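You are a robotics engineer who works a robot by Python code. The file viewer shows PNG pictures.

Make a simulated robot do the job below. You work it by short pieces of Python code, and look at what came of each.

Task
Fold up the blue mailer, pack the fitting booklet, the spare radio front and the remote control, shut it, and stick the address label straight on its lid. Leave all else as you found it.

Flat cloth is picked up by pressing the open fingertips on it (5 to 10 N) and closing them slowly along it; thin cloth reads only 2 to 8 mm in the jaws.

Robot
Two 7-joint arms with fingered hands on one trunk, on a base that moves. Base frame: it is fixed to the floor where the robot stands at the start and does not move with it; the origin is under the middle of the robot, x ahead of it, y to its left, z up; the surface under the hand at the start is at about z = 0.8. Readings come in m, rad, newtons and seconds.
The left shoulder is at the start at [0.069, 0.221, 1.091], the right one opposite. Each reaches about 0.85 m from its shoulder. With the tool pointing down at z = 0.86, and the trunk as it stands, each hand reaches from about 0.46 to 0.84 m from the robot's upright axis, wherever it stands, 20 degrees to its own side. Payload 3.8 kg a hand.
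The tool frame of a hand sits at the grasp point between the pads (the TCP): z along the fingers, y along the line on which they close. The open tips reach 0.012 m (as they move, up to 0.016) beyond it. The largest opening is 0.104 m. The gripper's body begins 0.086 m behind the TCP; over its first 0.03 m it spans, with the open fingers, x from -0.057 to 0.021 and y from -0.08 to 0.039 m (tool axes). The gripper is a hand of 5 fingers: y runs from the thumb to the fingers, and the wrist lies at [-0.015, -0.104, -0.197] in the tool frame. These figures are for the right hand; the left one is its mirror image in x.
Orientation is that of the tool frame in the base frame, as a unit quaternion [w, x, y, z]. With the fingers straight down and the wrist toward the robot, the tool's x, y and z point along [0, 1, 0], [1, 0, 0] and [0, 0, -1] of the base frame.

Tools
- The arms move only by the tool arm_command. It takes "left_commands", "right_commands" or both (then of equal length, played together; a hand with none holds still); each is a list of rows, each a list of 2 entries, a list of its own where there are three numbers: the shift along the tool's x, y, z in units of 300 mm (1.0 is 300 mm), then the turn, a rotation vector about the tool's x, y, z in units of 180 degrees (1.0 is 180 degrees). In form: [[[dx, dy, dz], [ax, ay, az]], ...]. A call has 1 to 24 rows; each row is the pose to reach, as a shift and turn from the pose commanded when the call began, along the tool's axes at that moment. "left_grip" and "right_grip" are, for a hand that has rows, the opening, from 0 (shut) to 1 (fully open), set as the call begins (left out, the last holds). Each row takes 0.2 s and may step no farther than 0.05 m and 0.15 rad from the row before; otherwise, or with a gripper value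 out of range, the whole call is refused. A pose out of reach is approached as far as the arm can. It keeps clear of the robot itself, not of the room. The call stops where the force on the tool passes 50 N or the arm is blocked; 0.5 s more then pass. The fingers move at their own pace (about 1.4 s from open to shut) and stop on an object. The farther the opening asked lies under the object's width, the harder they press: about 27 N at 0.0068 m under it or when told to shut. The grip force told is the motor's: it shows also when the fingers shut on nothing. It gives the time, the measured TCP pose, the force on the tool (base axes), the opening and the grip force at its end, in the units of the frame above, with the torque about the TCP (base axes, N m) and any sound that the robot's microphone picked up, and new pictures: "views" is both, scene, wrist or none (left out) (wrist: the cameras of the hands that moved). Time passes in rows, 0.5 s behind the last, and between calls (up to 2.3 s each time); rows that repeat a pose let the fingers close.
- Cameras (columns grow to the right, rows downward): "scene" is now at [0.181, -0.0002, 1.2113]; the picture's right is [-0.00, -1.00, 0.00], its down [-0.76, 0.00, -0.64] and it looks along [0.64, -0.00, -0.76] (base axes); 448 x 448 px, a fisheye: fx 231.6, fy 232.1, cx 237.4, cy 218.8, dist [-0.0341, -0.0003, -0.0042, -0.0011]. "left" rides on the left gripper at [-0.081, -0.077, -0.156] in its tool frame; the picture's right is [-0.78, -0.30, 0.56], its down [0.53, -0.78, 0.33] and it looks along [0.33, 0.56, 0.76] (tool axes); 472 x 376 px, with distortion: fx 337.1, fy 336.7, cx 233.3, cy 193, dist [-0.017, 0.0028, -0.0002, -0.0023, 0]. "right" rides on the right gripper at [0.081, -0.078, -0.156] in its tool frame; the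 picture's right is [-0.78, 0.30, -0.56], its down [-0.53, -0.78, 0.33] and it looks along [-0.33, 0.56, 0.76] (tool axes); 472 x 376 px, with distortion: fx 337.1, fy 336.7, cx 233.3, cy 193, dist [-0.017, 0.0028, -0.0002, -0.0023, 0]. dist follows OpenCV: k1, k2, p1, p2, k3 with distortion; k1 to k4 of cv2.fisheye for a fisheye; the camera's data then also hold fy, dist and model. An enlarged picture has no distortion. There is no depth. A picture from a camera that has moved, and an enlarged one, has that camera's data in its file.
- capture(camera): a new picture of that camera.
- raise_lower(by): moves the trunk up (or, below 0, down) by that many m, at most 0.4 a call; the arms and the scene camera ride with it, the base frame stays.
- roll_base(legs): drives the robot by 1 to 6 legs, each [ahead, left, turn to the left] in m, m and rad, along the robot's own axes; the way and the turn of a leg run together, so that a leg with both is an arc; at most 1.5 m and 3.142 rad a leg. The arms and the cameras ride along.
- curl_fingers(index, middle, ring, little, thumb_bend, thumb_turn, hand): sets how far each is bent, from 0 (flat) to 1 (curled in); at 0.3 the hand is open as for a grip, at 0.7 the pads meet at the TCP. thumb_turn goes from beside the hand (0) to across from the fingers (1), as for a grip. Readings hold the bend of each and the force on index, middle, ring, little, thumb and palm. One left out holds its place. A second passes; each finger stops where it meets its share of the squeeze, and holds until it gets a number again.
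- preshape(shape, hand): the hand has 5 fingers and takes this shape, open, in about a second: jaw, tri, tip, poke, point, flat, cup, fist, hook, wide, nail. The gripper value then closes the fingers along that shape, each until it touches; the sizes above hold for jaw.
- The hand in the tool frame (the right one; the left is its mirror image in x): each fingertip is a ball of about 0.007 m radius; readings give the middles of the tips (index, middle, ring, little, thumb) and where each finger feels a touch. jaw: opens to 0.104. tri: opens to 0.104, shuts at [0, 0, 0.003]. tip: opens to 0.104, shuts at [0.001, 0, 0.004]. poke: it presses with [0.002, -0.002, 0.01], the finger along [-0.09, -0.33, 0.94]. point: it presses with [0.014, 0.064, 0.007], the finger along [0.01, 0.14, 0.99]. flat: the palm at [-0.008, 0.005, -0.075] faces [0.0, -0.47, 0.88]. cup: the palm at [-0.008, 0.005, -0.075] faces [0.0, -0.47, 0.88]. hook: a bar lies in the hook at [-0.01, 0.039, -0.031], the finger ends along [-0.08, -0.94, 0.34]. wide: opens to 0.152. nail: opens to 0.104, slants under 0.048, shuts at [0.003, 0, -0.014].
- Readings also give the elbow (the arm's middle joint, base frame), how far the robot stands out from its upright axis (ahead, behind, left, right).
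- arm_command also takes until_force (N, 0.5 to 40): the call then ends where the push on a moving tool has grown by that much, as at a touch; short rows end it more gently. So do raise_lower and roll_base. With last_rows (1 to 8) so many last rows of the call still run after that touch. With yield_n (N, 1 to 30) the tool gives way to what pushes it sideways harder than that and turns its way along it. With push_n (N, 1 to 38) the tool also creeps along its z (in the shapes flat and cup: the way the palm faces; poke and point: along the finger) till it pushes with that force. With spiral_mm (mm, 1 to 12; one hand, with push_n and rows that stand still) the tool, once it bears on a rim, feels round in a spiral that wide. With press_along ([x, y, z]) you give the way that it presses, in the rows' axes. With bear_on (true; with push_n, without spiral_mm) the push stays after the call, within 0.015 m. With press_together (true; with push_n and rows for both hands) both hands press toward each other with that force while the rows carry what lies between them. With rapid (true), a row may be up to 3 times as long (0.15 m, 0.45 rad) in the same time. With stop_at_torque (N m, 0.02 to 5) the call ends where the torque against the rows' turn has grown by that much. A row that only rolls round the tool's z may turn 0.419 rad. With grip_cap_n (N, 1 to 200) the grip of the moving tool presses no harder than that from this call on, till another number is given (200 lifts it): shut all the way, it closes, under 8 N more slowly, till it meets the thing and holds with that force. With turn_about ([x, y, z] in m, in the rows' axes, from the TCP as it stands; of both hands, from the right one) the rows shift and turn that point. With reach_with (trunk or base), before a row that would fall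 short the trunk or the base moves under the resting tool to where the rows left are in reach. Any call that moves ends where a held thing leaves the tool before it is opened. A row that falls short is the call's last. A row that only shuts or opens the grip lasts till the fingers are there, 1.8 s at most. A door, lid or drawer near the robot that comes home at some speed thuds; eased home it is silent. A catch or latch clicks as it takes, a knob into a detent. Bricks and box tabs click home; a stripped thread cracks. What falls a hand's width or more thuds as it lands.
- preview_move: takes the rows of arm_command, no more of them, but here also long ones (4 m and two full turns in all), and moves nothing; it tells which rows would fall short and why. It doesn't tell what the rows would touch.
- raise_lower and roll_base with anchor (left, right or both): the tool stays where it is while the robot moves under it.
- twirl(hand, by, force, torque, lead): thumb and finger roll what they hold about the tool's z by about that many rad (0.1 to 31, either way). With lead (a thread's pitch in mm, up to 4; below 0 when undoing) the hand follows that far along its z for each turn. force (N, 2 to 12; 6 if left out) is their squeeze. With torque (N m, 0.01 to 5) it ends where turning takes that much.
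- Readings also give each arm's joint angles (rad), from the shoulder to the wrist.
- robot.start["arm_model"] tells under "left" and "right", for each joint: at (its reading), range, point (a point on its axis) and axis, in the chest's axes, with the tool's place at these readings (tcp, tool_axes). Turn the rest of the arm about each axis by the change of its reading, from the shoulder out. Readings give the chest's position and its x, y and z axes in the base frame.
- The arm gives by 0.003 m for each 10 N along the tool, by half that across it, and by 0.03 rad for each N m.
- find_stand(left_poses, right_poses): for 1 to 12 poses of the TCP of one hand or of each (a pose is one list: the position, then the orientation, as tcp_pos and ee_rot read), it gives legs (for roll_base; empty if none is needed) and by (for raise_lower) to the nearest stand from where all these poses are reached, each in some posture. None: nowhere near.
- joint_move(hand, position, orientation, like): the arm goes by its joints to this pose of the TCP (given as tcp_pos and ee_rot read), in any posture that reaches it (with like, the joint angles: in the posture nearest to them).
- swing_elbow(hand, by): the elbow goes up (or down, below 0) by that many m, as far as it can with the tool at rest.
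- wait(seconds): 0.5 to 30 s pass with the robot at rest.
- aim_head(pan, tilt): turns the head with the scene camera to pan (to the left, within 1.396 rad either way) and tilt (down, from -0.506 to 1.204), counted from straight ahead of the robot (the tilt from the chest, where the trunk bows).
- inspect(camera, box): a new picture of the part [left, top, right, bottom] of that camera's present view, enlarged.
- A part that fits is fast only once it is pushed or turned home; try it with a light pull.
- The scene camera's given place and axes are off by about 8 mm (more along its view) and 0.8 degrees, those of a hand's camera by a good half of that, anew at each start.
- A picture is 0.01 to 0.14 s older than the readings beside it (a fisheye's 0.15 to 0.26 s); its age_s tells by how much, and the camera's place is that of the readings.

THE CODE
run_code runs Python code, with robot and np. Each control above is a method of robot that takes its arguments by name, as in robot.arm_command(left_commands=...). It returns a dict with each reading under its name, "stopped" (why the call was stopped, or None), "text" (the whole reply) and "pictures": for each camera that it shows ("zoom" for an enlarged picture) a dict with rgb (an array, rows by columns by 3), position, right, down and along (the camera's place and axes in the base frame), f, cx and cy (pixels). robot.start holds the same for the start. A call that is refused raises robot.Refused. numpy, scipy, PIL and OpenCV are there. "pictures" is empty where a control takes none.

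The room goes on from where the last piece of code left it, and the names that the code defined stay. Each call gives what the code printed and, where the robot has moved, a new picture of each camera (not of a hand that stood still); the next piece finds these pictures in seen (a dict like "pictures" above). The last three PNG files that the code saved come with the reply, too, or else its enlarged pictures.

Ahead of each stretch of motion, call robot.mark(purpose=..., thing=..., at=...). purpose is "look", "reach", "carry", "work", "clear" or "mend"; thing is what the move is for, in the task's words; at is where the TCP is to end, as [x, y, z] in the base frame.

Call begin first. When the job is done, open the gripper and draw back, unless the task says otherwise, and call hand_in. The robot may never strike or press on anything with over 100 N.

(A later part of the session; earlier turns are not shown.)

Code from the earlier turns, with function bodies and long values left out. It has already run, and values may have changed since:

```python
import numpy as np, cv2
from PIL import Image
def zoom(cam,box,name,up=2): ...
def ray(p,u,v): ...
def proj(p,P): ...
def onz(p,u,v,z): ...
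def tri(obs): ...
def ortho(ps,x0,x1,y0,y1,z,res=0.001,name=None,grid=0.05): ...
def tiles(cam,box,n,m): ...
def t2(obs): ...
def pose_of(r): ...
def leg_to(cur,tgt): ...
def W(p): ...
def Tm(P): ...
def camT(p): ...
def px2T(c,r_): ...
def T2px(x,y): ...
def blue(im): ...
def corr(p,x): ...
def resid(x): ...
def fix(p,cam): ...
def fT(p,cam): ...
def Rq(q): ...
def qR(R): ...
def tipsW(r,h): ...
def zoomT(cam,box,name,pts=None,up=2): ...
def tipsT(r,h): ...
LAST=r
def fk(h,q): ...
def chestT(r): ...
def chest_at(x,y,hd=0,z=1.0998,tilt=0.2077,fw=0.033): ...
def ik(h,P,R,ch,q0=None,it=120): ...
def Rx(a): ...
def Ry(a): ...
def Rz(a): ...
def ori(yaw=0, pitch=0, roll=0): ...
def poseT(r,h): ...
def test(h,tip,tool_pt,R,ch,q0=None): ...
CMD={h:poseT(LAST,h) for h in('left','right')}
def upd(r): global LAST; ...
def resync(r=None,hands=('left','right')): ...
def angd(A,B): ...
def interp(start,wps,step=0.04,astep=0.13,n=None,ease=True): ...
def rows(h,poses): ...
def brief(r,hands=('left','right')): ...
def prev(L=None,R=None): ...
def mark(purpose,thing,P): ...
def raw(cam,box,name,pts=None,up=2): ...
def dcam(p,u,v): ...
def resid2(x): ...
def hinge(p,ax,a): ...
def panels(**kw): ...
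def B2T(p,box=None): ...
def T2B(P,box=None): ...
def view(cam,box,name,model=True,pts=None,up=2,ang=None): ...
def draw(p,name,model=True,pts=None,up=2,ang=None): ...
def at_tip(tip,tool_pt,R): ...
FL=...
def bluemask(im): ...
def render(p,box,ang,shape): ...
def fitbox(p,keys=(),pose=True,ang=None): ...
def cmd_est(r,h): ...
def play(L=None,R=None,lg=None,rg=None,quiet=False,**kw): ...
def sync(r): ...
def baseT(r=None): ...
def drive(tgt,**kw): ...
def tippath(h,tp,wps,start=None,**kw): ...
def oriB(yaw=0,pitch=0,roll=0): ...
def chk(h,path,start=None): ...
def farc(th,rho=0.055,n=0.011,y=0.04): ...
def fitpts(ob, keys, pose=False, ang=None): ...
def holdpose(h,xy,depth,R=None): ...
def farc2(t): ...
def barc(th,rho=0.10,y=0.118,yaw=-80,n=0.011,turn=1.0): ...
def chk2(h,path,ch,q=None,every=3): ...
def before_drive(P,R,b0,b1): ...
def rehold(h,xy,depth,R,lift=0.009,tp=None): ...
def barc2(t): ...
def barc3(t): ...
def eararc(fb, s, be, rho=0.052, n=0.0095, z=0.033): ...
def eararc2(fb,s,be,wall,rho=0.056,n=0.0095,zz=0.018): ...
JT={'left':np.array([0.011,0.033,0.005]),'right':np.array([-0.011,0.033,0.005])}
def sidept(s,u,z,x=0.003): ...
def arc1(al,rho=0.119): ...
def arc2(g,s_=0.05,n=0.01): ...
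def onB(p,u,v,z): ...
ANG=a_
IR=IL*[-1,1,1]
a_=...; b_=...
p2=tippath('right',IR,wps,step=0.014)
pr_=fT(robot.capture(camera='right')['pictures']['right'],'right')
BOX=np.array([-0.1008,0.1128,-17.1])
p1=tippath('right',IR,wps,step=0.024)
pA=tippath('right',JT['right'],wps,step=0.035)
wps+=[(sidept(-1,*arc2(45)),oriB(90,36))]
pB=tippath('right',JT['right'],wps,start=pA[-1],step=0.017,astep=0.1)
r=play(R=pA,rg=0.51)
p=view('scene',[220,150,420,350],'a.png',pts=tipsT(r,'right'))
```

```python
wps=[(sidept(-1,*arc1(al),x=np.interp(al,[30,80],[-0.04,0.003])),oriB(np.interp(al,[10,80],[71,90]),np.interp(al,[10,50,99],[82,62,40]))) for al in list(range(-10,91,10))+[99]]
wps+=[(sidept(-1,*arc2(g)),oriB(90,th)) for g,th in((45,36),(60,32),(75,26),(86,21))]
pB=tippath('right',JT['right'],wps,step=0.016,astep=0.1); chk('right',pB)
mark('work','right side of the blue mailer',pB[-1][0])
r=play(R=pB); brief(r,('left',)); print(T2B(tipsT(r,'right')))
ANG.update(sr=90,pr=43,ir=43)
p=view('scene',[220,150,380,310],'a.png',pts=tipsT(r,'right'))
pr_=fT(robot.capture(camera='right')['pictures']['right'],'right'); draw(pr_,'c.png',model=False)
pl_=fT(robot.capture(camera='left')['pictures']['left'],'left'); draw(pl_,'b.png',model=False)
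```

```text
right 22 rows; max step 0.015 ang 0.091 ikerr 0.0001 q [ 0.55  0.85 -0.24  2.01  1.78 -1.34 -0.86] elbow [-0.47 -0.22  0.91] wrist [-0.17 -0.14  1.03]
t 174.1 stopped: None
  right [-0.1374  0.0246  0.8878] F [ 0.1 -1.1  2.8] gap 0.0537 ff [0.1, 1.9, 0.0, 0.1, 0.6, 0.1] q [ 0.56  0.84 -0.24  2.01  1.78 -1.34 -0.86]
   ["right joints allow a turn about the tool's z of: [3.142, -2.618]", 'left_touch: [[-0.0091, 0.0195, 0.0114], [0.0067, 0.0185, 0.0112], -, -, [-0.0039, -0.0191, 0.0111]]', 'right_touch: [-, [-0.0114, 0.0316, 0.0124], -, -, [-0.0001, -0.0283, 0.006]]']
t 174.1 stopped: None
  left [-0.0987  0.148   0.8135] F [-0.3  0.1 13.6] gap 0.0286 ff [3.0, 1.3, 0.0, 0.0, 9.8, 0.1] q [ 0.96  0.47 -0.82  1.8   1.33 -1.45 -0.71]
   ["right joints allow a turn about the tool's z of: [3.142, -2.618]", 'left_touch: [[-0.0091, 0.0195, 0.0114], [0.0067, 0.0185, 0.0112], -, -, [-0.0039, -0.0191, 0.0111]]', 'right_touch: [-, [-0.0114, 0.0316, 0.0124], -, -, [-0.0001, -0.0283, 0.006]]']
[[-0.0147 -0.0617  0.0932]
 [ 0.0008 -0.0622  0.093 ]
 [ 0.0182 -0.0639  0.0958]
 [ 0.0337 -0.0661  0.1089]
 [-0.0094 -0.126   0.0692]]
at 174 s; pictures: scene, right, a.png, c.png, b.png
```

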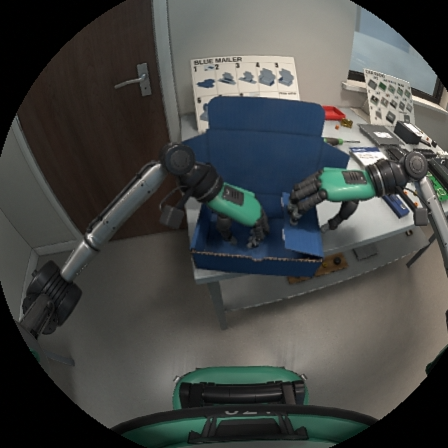

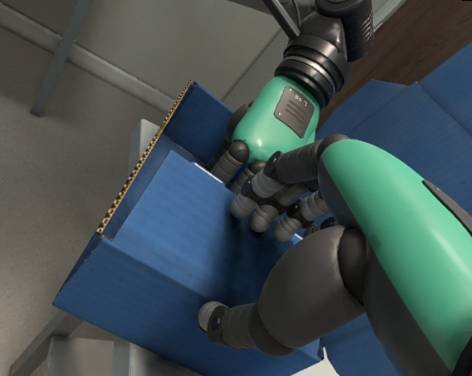

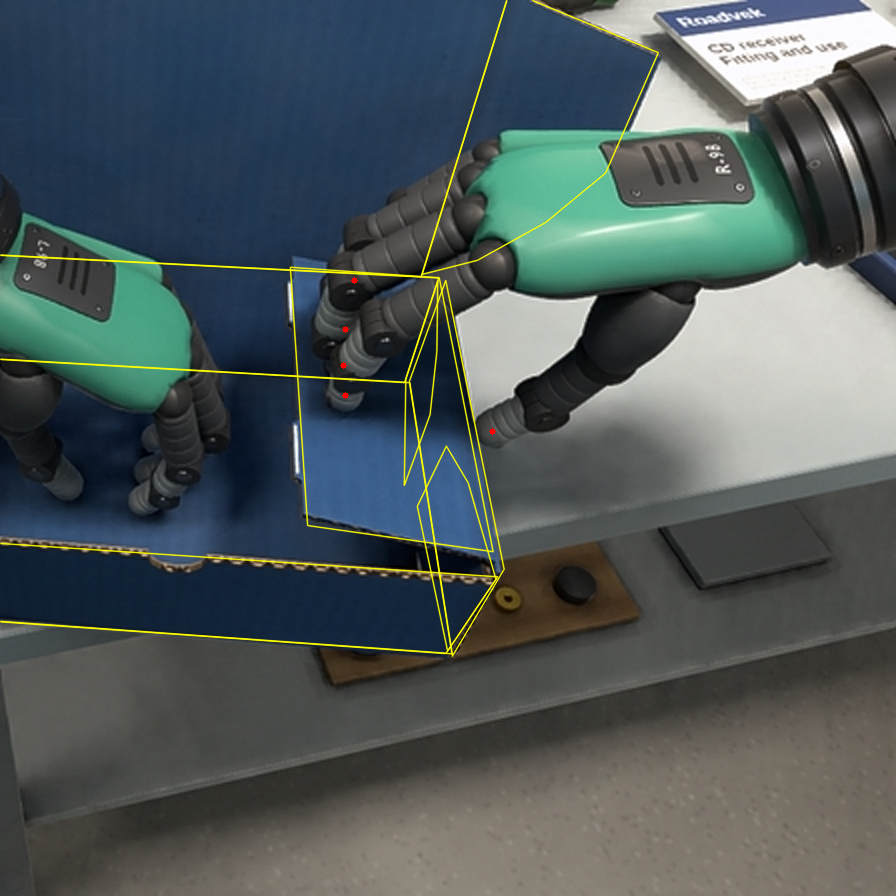

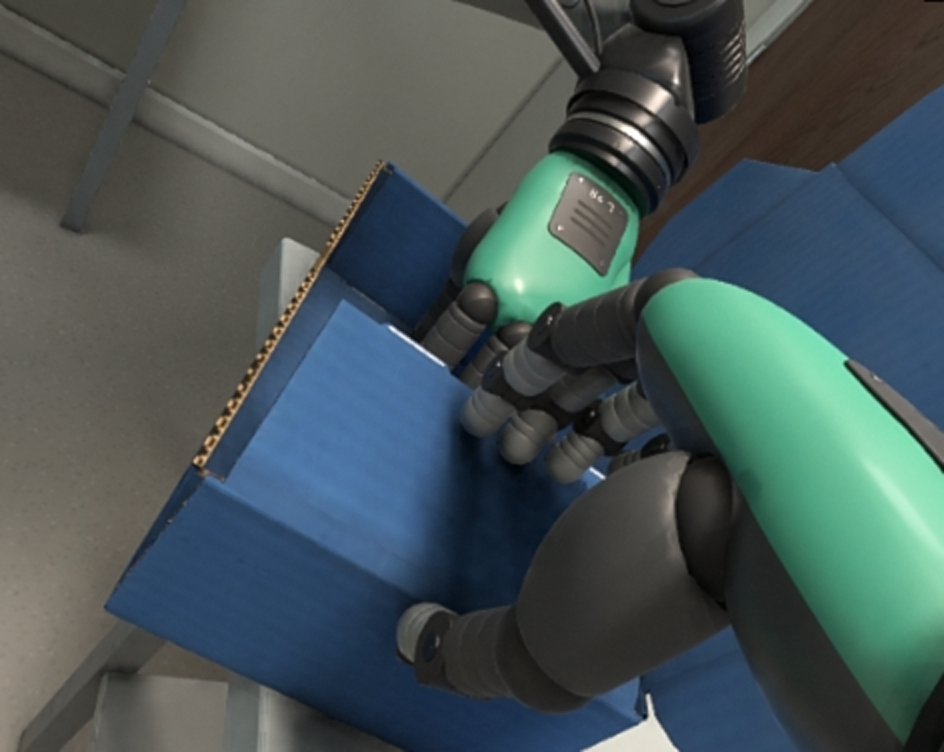

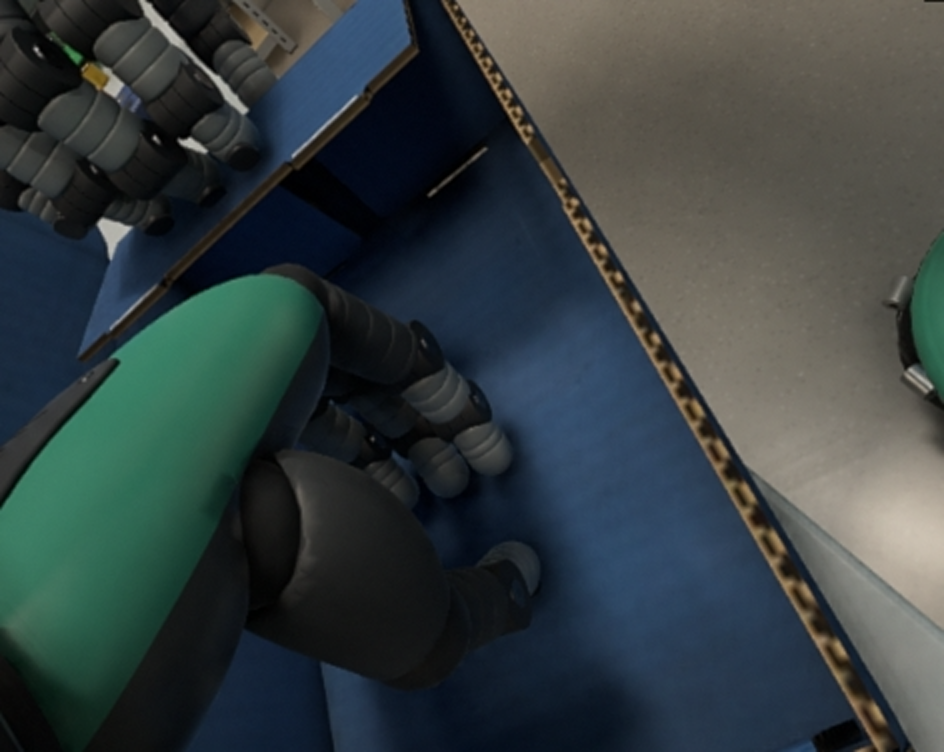

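```python
print(BOX,ANG,JT,FL)
print(T2B(CMD['right'][0]),T2B(CMD['left'][0]))
print(LAST['text'])
```

```text
[ -0.1008   0.1128 -17.1   ] {'f': 87, 'b': 87, 'lid': 0, 'wl': 0, 'bl': 90, 'fl': 90, 'sl': 90, 'pl': 90, 'il': 90, 'br': 97.8, 'fr': 94, 'sr': 90, 'pr': 43, 'ir': 43} {'left': array([0.011, 0.033, 0.005]), 'right': array([-0.011,  0.033,  0.005])} {'right': array([[ 0.0121,  0.098 , -0.0266],
       [-0.011 ,  0.106 , -0.0198],
       [-0.0331,  0.0969, -0.0245],
       [-0.0553,  0.0744, -0.0338],
       [ 0.0411,  0.0572, -0.0476]]), 'left': array([[-0.0121,  0.098 , -0.0266],
       [ 0.011 ,  0.106 , -0.0198],
       [ 0.0331,  0.0969, -0.0245],
       [ 0.0553,  0.0744, -0.0338],
       [-0.0411,  0.0572, -0.0476]])}
[-0.008  -0.0966  0.0834] [-0.0086  0.0345  0.0073]
t: 174.1
left_tcp_pos: [0.5375, 0.7159, 0.8135]
left_ee_rot: [0.008, 0.957, -0.288, 0.001]
left_ft_force: [-0.3, 0.2, 13.6]
left_still pressing with: 14
left_torque: [0.09, 0.02, 0.02]
left_finger_gap: 0.0286
left_gripper_force: 0.4
left_shape: jaw
left_bend: [0.61, 0.59, 0.58, 0.58, 0.6, 1.0]
left_finger forces: [3.0, 1.3, 0.0, 0.0, 9.8, 0.1]
left_fingertips: [[-0.0058, 0.0204, 0.0023], [0.0108, 0.0206, 0.0044], [0.0286, 0.023, 0.0007], [0.0428, 0.0244, -0.0114], [-0.001, -0.0169, 0.0012]]
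left_touch: [[-0.0091, 0.0195, 0.0114], [0.0067, 0.0185, 0.0112], -, -, [-0.0039, -0.0191, 0.0111]]
left_joint angles: [0.956, 0.469, -0.817, 1.798, 1.333, -1.45, -0.714]
left_elbow: [0.5284, 1.0995, 0.9075]
right_tcp_pos: [0.4674, 0.6073, 0.8878]
right_ee_rot: [0.049, 0.273, 0.945, 0.174]
right_ft_force: [-0.2, -1.1, 2.8]
right_torque: [0.02, -0.04, -0.02]
right_finger_gap: 0.0537
right_gripper_force: 0.1
right_shape: jaw
right_bend: [0.49, 0.5, 0.5, 0.5, 0.49, 1.0]
right_finger forces: [0.1, 1.9, 0.0, 0.1, 0.6, 0.1]
right_fingertips: [[0.0055, 0.0342, 0.0038], [-0.01, 0.0336, 0.0038], [-0.0274, 0.033, 0.0005], [-0.0429, 0.0355, -0.0126], [0.0004, -0.0344, 0.0034]]
right_touch: [-, [-0.0114, 0.0316, 0.0124], -, -, [-0.0001, -0.0283, 0.006]]
right_joint angles: [0.559, 0.838, -0.244, 2.011, 1.777, -1.342, -0.857]
right_elbow: [0.0884, 0.4611, 0.9113]
right joints allow a turn about the tool's z of: [3.142, -2.618]
trunk travel left (down, up): [-0.175, 0.282]
robot x, y, heading: [0.1378, 0.9205, -0.472]
stands out: [0.53, 0.382, 0.41, 0.513]
chest position: [0.1626, 0.9109, 1.0987]
chest axes: [[0.871, -0.4464, -0.205], [0.4562, 0.8899, 0.0003], [0.1823, -0.0938, 0.9788]]
head pan, tilt: [-0.002, 0.681]
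at 174 s; pictures: none, as the robot has not moved
```

```python
p=robot.capture(camera='scene')['pictures']['scene']
Image.fromarray(p['rgb']).resize((896,896),Image.LANCZOS).save('a.png')
view('right',(0,0,472,376),'b.png')
view('left',(0,0,472,376),'c.png')
```

```text
at 174 s; pictures: a.png, b.png, c.png
```

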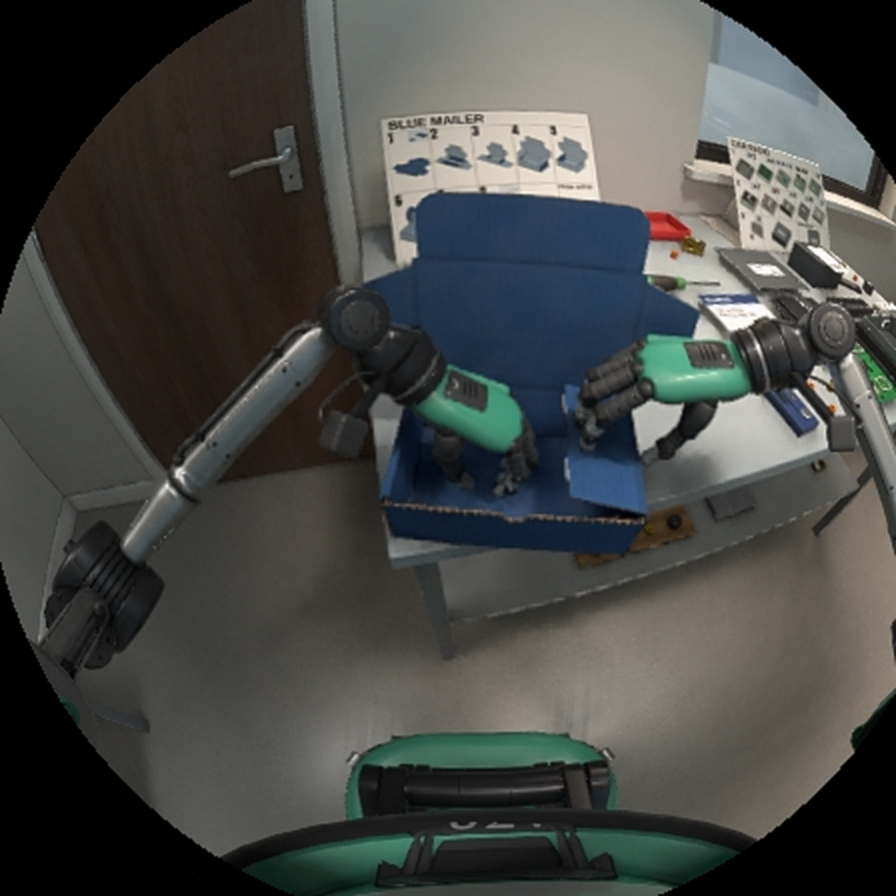

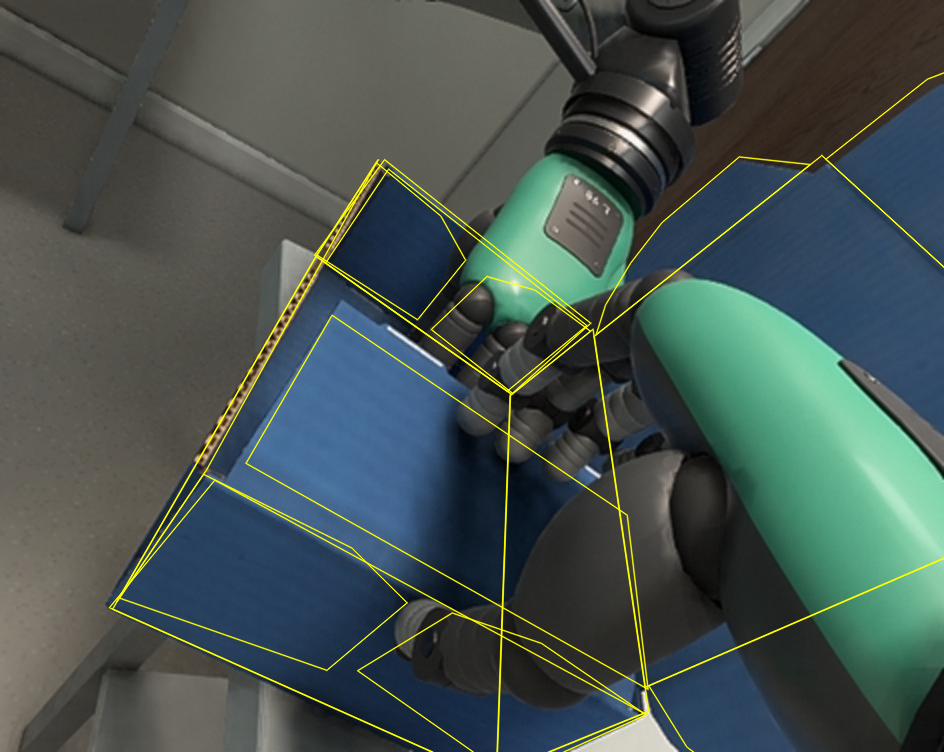

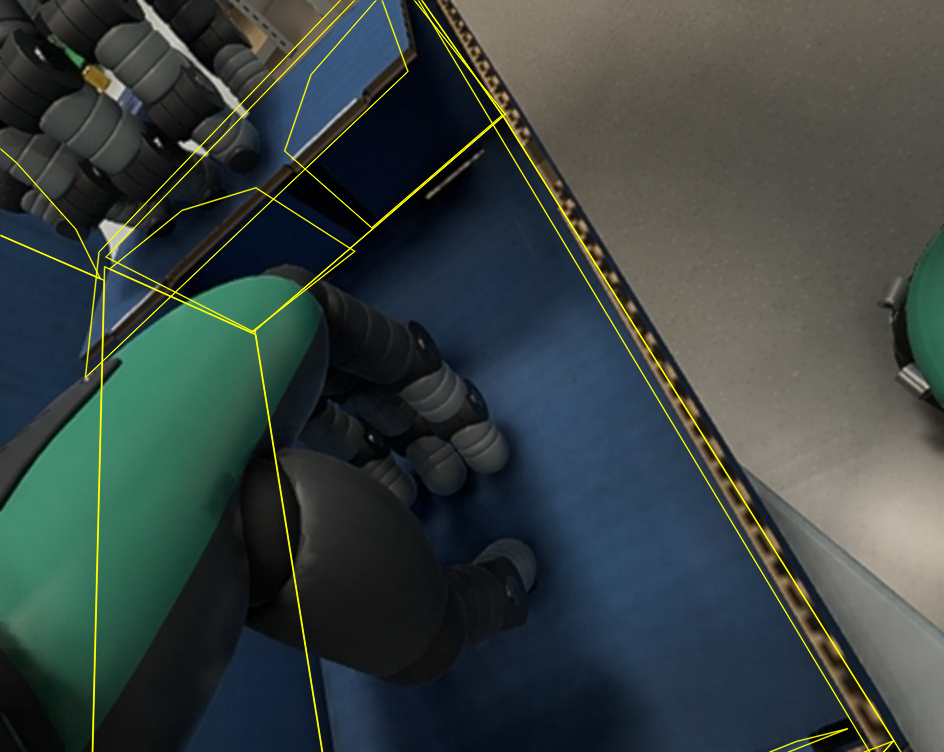

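```python
path=tippath('right',JT['right'],[(sidept(-1,*arc2(g)),oriB(90,th)) for g,th in((110,11),(128,5))],step=0.011,astep=0.08)
chk('right',path)
mark('work','mailer right inner flap',B2T([-0.008,-0.1145,0.02]))
r=play(R=path)
print(np.round(T2B(tipsT(r,'right')),4))
if not r['stopped']:
    r=play(R=interp(CMD['right'],[(B2T([-0.008,-0.1075,0.034]),oriB(90,2))],n=2),rg=0.27)
    print(np.round(T2B(tipsT(r,'right')),4), r['right_touch'])
```

```text
right 5 rows; max step 0.008 ang 0.077 ikerr 0.0003 q [ 0.71  0.85 -0.44  2.03  1.56 -1.44 -0.72] elbow [-0.44 -0.22  0.93] wrist [-0.16 -0.1   1.04]
  off target right [-0.0011  0.0043  0.0001] 0.007
t 175.4 stopped: None
  right [-0.1386  0.0244  0.8584] F [1.1 0.7 2.9] gap 0.0539 ff [0.2, 2.8, 0.0, 0.0, 0.0, 0.0] q [ 0.71  0.84 -0.44  2.04  1.56 -1.44 -0.71]
   ["right joints allow a turn about the tool's z of: [1.92, -2.618]", 'left_touch: [[-0.0092, 0.0196, 0.0108], [0.0069, 0.0188, 0.0108], -, -, [-0.0037, -0.0191, 0.0113]]', 'right_touch: [-, [-0.009, 0.0337, 0.0121], -, -, -]']
[[-0.0158 -0.0612  0.0544]
 [ 0.0012 -0.06    0.0547]
 [ 0.0171 -0.0625  0.0576]
 [ 0.0325 -0.0611  0.0709]
 [-0.0096 -0.1298  0.0494]]
t 176.2 stopped: None
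  right [-0.14    0.011   0.8385] F [0.  2.2 1.1] gap 0.0412 ff [2.2, 0.1, 0.3, 0.0, 0.0, 0.1] q [ 0.69  0.86 -0.46  2.01  1.52 -1.44 -0.75]
   ["right joints allow a turn about the tool's z of: [1.92, -2.618]", 'left_touch: [[-0.0093, 0.02, 0.0113], [0.0069, 0.0192, 0.012], -, -, [-0.0038, -0.0197, 0.0108]]', 'right_touch: [[0.006, 0.0258, 0.0071], -, [-0.0272, 0.0218, 0.003], -, -]']
[[-0.0133 -0.0797  0.0327]
 [ 0.0033 -0.078   0.0324]
 [ 0.0189 -0.0818  0.0362]
 [ 0.0357 -0.0799  0.0477]
 [-0.0076 -0.1328  0.0323]] [[0.006, 0.0258, 0.0071], None, [-0.0272, 0.0218, 0.003], None, None]
at 177 s; pictures: scene, right
```

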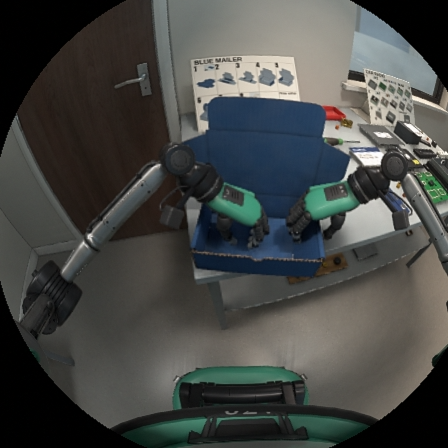

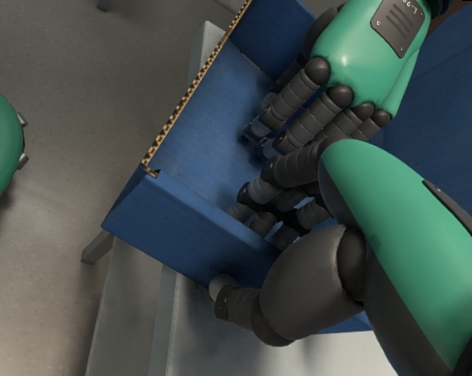

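```python
tgt=(B2T([-0.008,-0.1135,0.0175]),oriB(90,1))
path=interp(CMD['right'],[tgt],n=3,ease=False)+[tgt]*3
r=play(R=path,rg=0.0)
print(np.round(T2B(tipsT(r,'right')),4), r['right_touch'], r['right_gripper_force'])
brief(r,('left',))
view('left',(100,0,330,183),'c.png')
```

```text
off target right [0.0021 0.0014 0.0103] 0.014
t 177.8 stopped: stopped in row 3 (right hand): the held thing left the tool; the commanded pose is now the measured one
  right [-0.1397  0.0083  0.8309] F [ 0.7  1.4 -0.2] gap 0.0291 ff [2.7, 0.8, 0.1, 0.1, 2.0, 0.1] q [ 0.68  0.87 -0.46  2.01  1.52 -1.43 -0.76]
   ["right joints allow a turn about the tool's z of: [1.92, -2.618]", 'stopped in row 3 (right hand): the held thing left the tool; the commanded pose is now the measured one', 'left_touch: [[-0.0105, 0.0201, 0.0105], [0.0063, 0.0189, 0.0109], -, -, [-0.0036, -0.0189, 0.011]]', 'right_touch: [[0.0053, 0.0168, 0.0055], [-0.0105, 0.0163, 0.0055], -, -, [0.0005, -0.0085, 0.0009]]']
[[-0.0126 -0.0893  0.0238]
 [ 0.005  -0.089   0.0262]
 [ 0.021  -0.0879  0.0278]
 [ 0.0363 -0.0922  0.0407]
 [-0.0075 -0.1269  0.026 ]] [[0.0053, 0.0168, 0.0055], [-0.0105, 0.0163, 0.0055], None, None, [0.0005, -0.0085, 0.0009]] 9.8
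t 177.8 stopped: stopped in row 3 (right hand): the held thing left the tool; the commanded pose is now the measured one
  left [-0.0987  0.148   0.8135] F [-0.2 -0.4 13.2] gap 0.0286 ff [2.9, 1.5, 0.0, 0.1, 9.6, 0.0] q [ 0.96  0.47 -0.82  1.8   1.33 -1.45 -0.71]
   ["right joints allow a turn about the tool's z of: [1.92, -2.618]", 'stopped in row 3 (right hand): the held thing left the tool; the commanded pose is now the measured one', 'left_touch: [[-0.0105, 0.0201, 0.0105], [0.0063, 0.0189, 0.0109], -, -, [-0.0036, -0.0189, 0.011]]', 'right_touch: [[0.0053, 0.0168, 0.0055], [-0.0105, 0.0163, 0.0055], -, -, [0.0005, -0.0085, 0.0009]]']
at 178 s; pictures: scene, right, c.png
```

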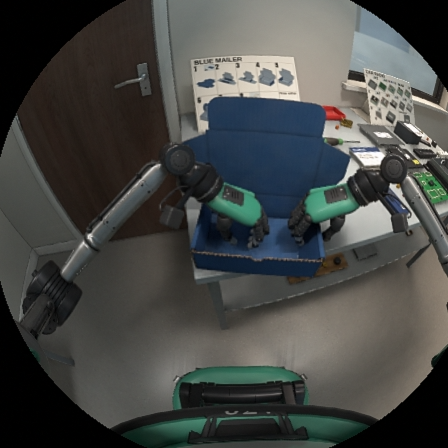

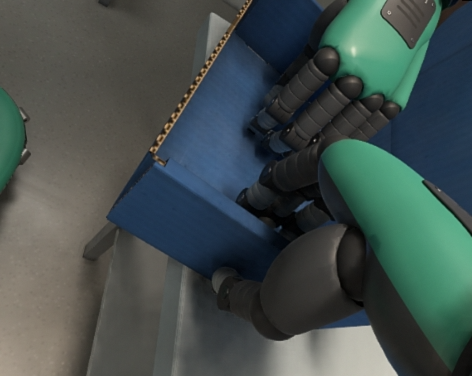

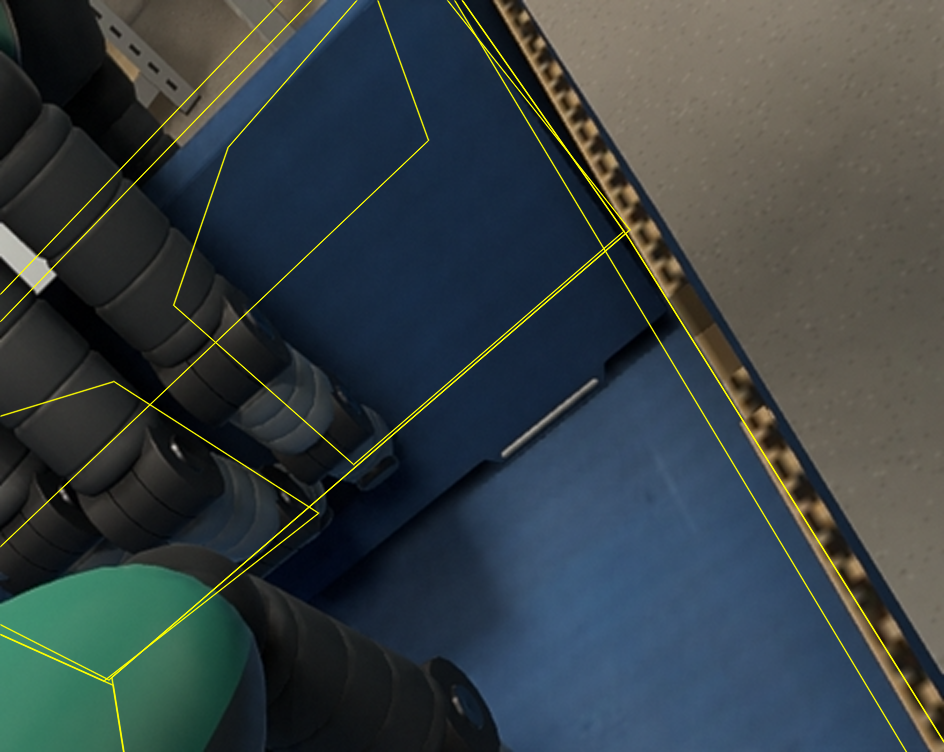

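```python
tgt=(B2T([-0.008,-0.1135,0.0165]),oriB(90,1))
path=interp(CMD['right'],[tgt],n=2,ease=False)+[tgt]*3
r=play(R=path,rg=0.0)
print(np.round(T2B(tipsT(r,'right')),4), r['right_touch'], r['right_gripper_force'])
brief(r,('left',))
view('left',(100,0,330,183),'c.png',model=False)
```

```text
off target right [0.0015 0.0006 0.003 ] 0.008
t 179.2 stopped: None
  right [-0.14    0.0076  0.8284] F [ 2.6  2.1 19. ] gap 0.0249 ff [13.0, 6.5, 2.5, 0.0, 16.9, 0.0] q [ 0.68  0.87 -0.46  2.01  1.51 -1.43 -0.76]
   ["right joints allow a turn about the tool's z of: [1.92, -2.618]", 'left_touch: [[-0.0101, 0.0205, 0.0104], [0.0074, 0.0196, 0.0127], -, -, [-0.0041, -0.0192, 0.0112]]', 'right_touch: [[0.0065, 0.0172, 0.005], [-0.0113, 0.0158, 0.0047], [-0.0267, 0.0148, 0.0007], -, [0.0003, -0.0083, 0.0017]]']
[[-0.0132 -0.0921  0.0219]
 [ 0.0053 -0.0906  0.0225]
 [ 0.0203 -0.0925  0.0254]
 [ 0.0364 -0.0944  0.0379]
 [-0.0068 -0.1249  0.0239]] [[0.0065, 0.0172, 0.005], [-0.0113, 0.0158, 0.0047], [-0.0267, 0.0148, 0.0007], None, [0.0003, -0.0083, 0.0017]] 19.9
t 179.2 stopped: None
  left [-0.0989  0.1483  0.8135] F [ 2.1 -1.9 12.8] gap 0.0286 ff [3.3, 1.5, 0.1, 0.0, 7.4, 0.1] q [ 0.96  0.47 -0.82  1.8   1.33 -1.45 -0.71]
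   ["right joints allow a turn about the tool's z of: [1.92, -2.618]", 'left_touch: [[-0.0101, 0.0205, 0.0104], [0.0074, 0.0196, 0.0127], -, -, [-0.0041, -0.0192, 0.0112]]', 'right_touch: [[0.0065, 0.0172, 0.005], [-0.0113, 0.0158, 0.0047], [-0.0267, 0.0148, 0.0007], -, [0.0003, -0.0083, 0.0017]]']
at 179 s; pictures: scene, right, c.png
```

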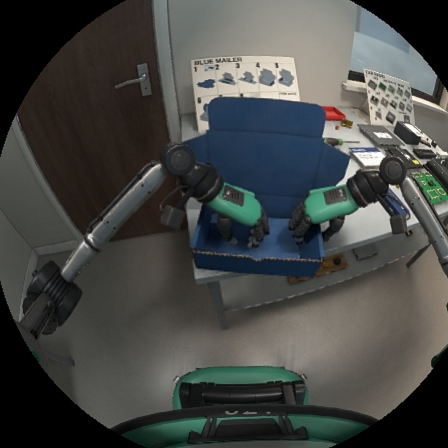

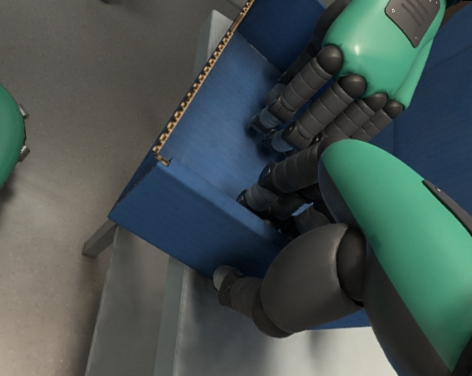

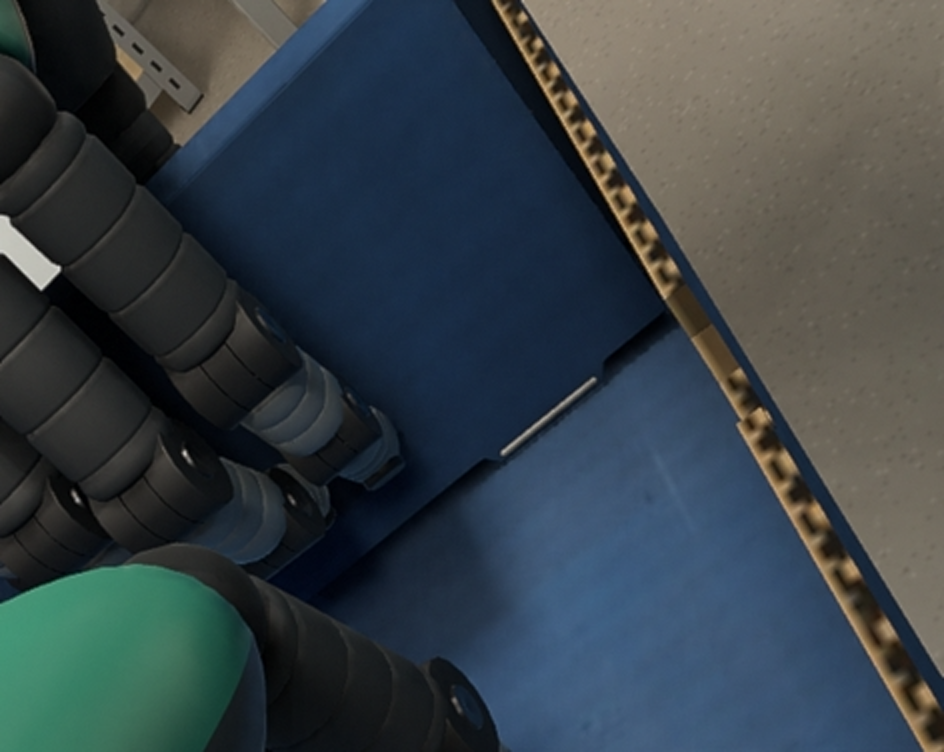

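```python
print(T2B(CMD['right'][0]))
tgt=(B2T([-0.008,-0.1135,0.0265]),oriB(90,1))
path=interp(CMD['right'],[tgt],n=2,ease=False)+[tgt]*3
r=play(R=path)
print(np.round(T2B(tipsT(r,'right')),4), r['right_touch'], r['right_gripper_force'])
brief(r,('left',))
view('left',(100,0,330,183),'c.png',model=False)
```

```text
[-0.0068 -0.1125  0.0195]
t 180.3 stopped: None
  right [-0.14    0.0085  0.8292] F [4.7 6.  5.5] gap 0.0241 ff [12.0, 6.9, 2.6, 0.1, 13.3, 0.1] q [ 0.68  0.87 -0.46  2.01  1.51 -1.43 -0.75]
   ["right joints allow a turn about the tool's z of: [1.92, -2.618]", 'left_touch: [[-0.0108, 0.0207, 0.012], [0.0071, 0.02, 0.0121], -, -, [-0.0038, -0.0195, 0.0112]]', 'right_touch: [[0.0049, 0.0166, 0.0052], [-0.0108, 0.0167, 0.0046], [-0.0283, 0.0153, 0.0004], -, [-0.0004, -0.0073, 0.001]]']
[[-0.0119 -0.0893  0.0223]
 [ 0.0052 -0.0898  0.0233]
 [ 0.0217 -0.0908  0.0271]
 [ 0.0364 -0.0941  0.0383]
 [-0.0073 -0.124   0.0247]] [[0.0049, 0.0166, 0.0052], [-0.0108, 0.0167, 0.0046], [-0.0283, 0.0153, 0.0004], None, [-0.0004, -0.0073, 0.001]] 19.8
t 180.3 stopped: None
  left [-0.0988  0.1483  0.8135] F [-0.1 -2.2 12.4] gap 0.0286 ff [2.8, 1.6, 0.0, 0.0, 8.7, 0.1] q [ 0.96  0.47 -0.82  1.8   1.33 -1.45 -0.71]
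   ["right joints allow a turn about the tool's z of: [1.92, -2.618]", 'left_touch: [[-0.0108, 0.0207, 0.012], [0.0071, 0.02, 0.0121], -, -, [-0.0038, -0.0195, 0.0112]]', 'right_touch: [[0.0049, 0.0166, 0.0052], [-0.0108, 0.0167, 0.0046], [-0.0283, 0.0153, 0.0004], -, [-0.0004, -0.0073, 0.001]]']
at 180 s; pictures: scene, c.png
```

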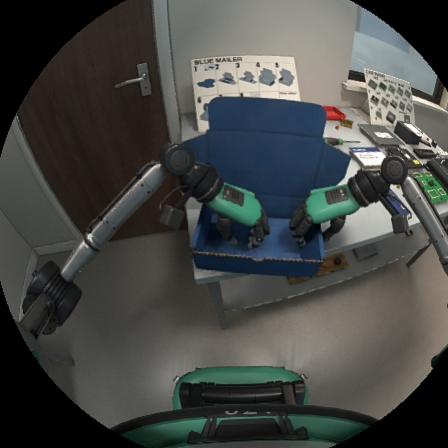

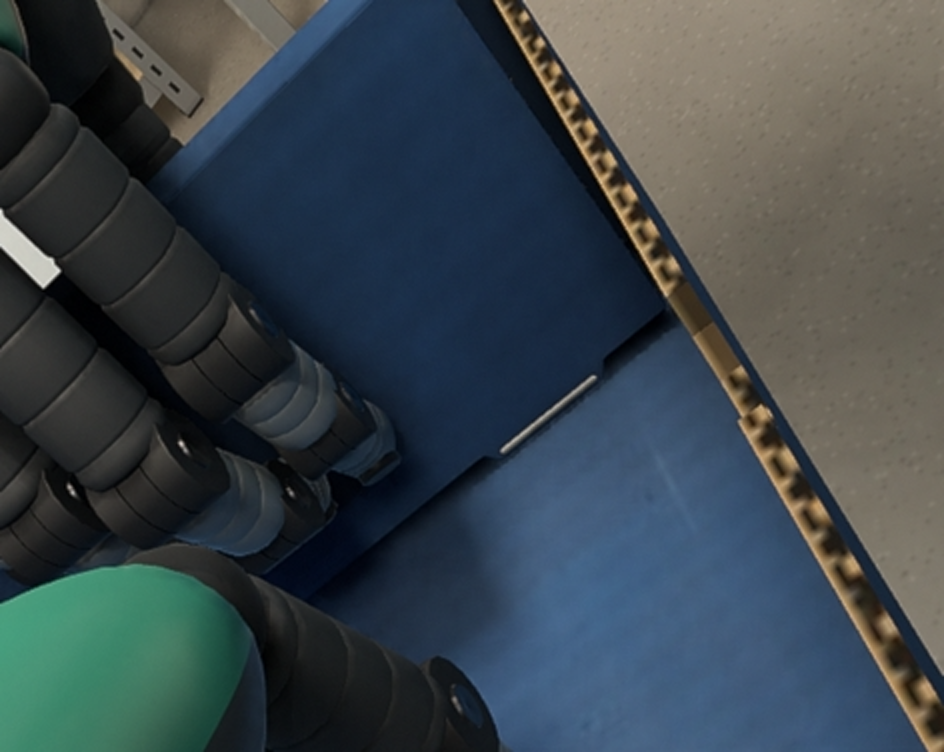

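```python
mark('work','mailer right inner flap tabs',B2T([-0.008,-0.114,0.0145]))
t0=(B2T([-0.008,-0.109,0.0255]),oriB(90,1))
t1=(B2T([-0.008,-0.109,0.0145]),oriB(90,1))
r=play(R=[t0,t0]+interp(t0,[t1],n=2,ease=False),rg=0.31)
print(np.round(T2B(tipsT(r,'right')),4), r['right_touch'], r['right_gripper_force'])
view('left',(100,0,330,183),'c.png',model=False)
```

```text
t 182.3 stopped: None
  right [-0.1394  0.0107  0.8159] F [0.7 2.8 0.8] gap 0.0314 ff [1.9, 1.0, 0.2, 0.1, 0.5, 0.1] q [ 0.66  0.86 -0.48  2.    1.48 -1.41 -0.76]
   ["right joints allow a turn about the tool's z of: [1.92, -2.618]", 'left_touch: [[-0.01, 0.0198, 0.0113], [0.0071, 0.0197, 0.0121], -, -, [-0.0042, -0.0186, 0.0107]]', 'right_touch: [[0.0067, 0.0187, 0.0065], [-0.0114, 0.0191, 0.0067], -, -, [-0.0001, -0.0102, 0.0027]]']
[[-0.013  -0.0846  0.0094]
 [ 0.0048 -0.0833  0.0089]
 [ 0.0208 -0.086   0.0124]
 [ 0.0355 -0.0868  0.0251]
 [-0.0071 -0.127   0.0106]] [[0.0067, 0.0187, 0.0065], [-0.0114, 0.0191, 0.0067], None, None, [-0.0001, -0.0102, 0.0027]] 0.1
at 182 s; pictures: scene, right, c.png
```

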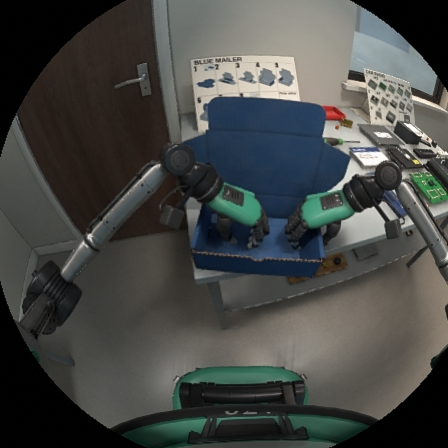

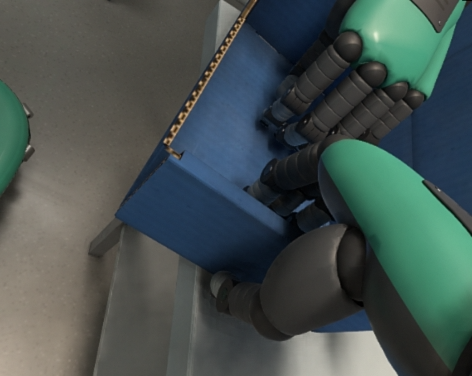

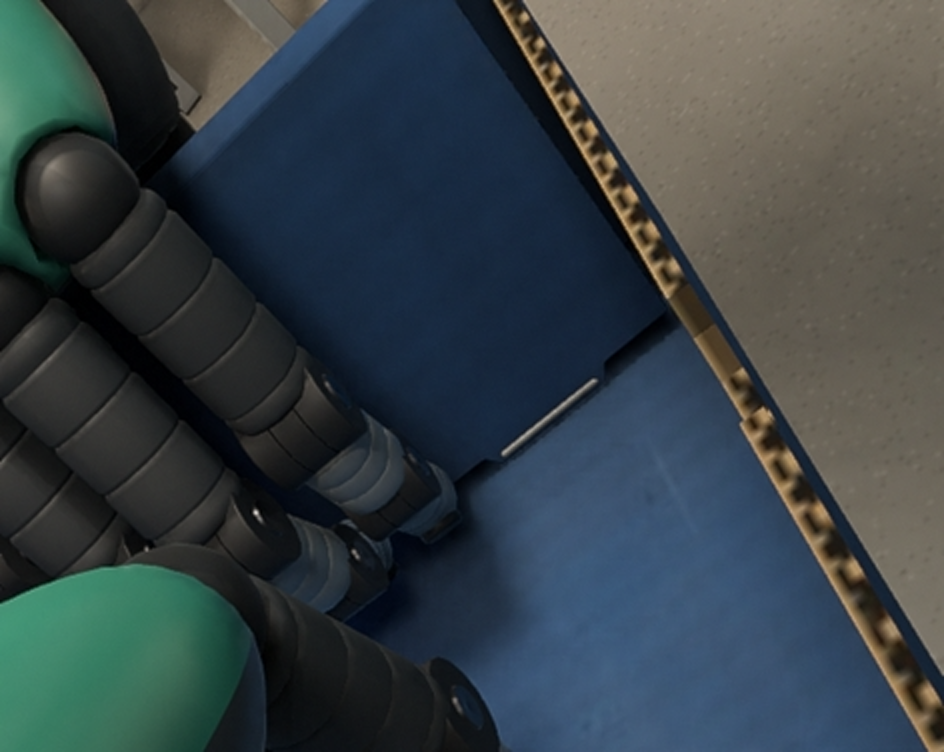

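```python
t2=(B2T([-0.008,-0.1145,0.0158]),oriB(90,1))
r=play(R=interp(CMD['right'],[t2],n=4,ease=False)+[t2]*3,rg=0.0)
print(np.round(T2B(tipsT(r,'right')),4), r['right_touch'], r['right_gripper_force'])
brief(r,('left',))
view('left',(100,0,330,183),'c.png',model=False)
```

```text
off target right [-0.0004 -0.0009 -0.0043] 0.008
t 184.1 stopped: None
  right [-0.1422  0.005   0.8149] F [2.2 1.1 0.8] gap 0.0215 ff [8.4, 2.9, 2.0, 0.1, 12.1, 0.1] q [ 0.65  0.87 -0.47  2.    1.49 -1.41 -0.77]
   ["right joints allow a turn about the tool's z of: [1.92, -2.618]", 'left_touch: [[-0.0097, 0.0209, 0.0116], [0.0065, 0.0204, 0.0121], -, -, [-0.0041, -0.0188, 0.0119]]', 'right_touch: [[0.0059, 0.0129, 0.0041], [-0.0112, 0.0117, 0.0035], [-0.0273, 0.0112, 0.0002], -, [0.0001, -0.0058, 0.0009]]']
[[-0.0137 -0.0984  0.0096]
 [ 0.0034 -0.0971  0.0092]
 [ 0.0192 -0.0982  0.0113]
 [ 0.0355 -0.0983  0.0239]
 [-0.0083 -0.1254  0.0111]] [[0.0059, 0.0129, 0.0041], [-0.0112, 0.0117, 0.0035], [-0.0273, 0.0112, 0.0002], None, [0.0001, -0.0058, 0.0009]] 19.5
t 184.1 stopped: None
  left [-0.0988  0.148   0.8135] F [-0.3 -0.6 14. ] gap 0.0285 ff [3.0, 1.8, 0.0, 0.0, 9.4, 0.0] q [ 0.96  0.47 -0.82  1.8   1.33 -1.45 -0.71]
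   ["right joints allow a turn about the tool's z of: [1.92, -2.618]", 'left_touch: [[-0.0097, 0.0209, 0.0116], [0.0065, 0.0204, 0.0121], -, -, [-0.0041, -0.0188, 0.0119]]', 'right_touch: [[0.0059, 0.0129, 0.0041], [-0.0112, 0.0117, 0.0035], [-0.0273, 0.0112, 0.0002], -, [0.0001, -0.0058, 0.0009]]']
at 185 s; pictures: scene, right, c.png
```

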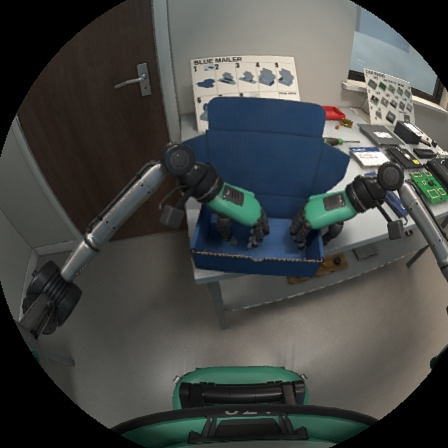

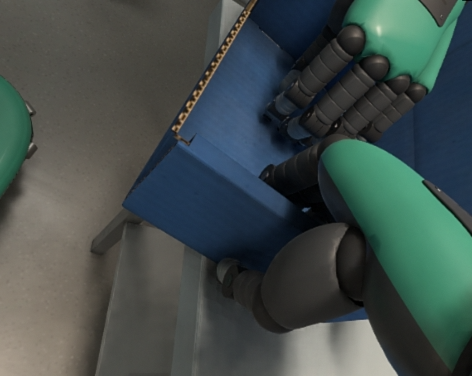

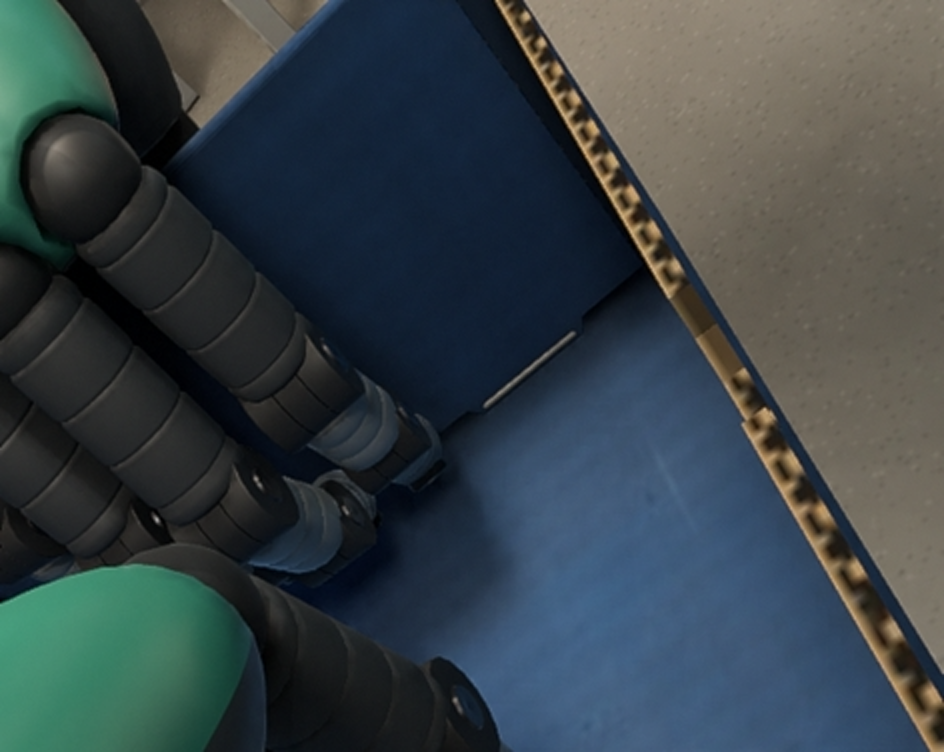

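```python
r=play(R=[t2]*3,rg=0.0)
print(np.round(T2B(tipsT(r,'right')),4), r['right_touch'], r['right_gripper_force'])
view('left',(100,0,330,183),'c.png',model=False)
```

```text
t 185.8 stopped: None
  right [-0.1437  0.0056  0.8179] F [-0.7 -3.7 -5.1] gap 0.0157 ff [6.2, 2.3, 0.6, 0.1, 13.3, 0.0] q [ 0.66  0.87 -0.47  2.01  1.5  -1.42 -0.77]
   ["right joints allow a turn about the tool's z of: [1.92, -2.618]", 'left_touch: [[-0.0106, 0.0195, 0.0109], [0.0084, 0.0191, 0.0109], -, -, [-0.0045, -0.0208, 0.0111]]', 'right_touch: [[0.0062, 0.009, 0.0031], [-0.0107, 0.0078, 0.0024], [-0.0274, 0.0082, -0.0009], -, [0.0, -0.003, 0.0012]]']
[[-0.0153 -0.1013  0.0114]
 [ 0.0023 -0.1012  0.0115]
 [ 0.0173 -0.1006  0.0154]
 [ 0.0333 -0.101   0.0269]
 [-0.0105 -0.1232  0.0137]] [[0.0062, 0.009, 0.0031], [-0.0107, 0.0078, 0.0024], [-0.0274, 0.0082, -0.0009], None, [0.0, -0.003, 0.0012]] 20.2
at 186 s; pictures: scene, right, c.png
```

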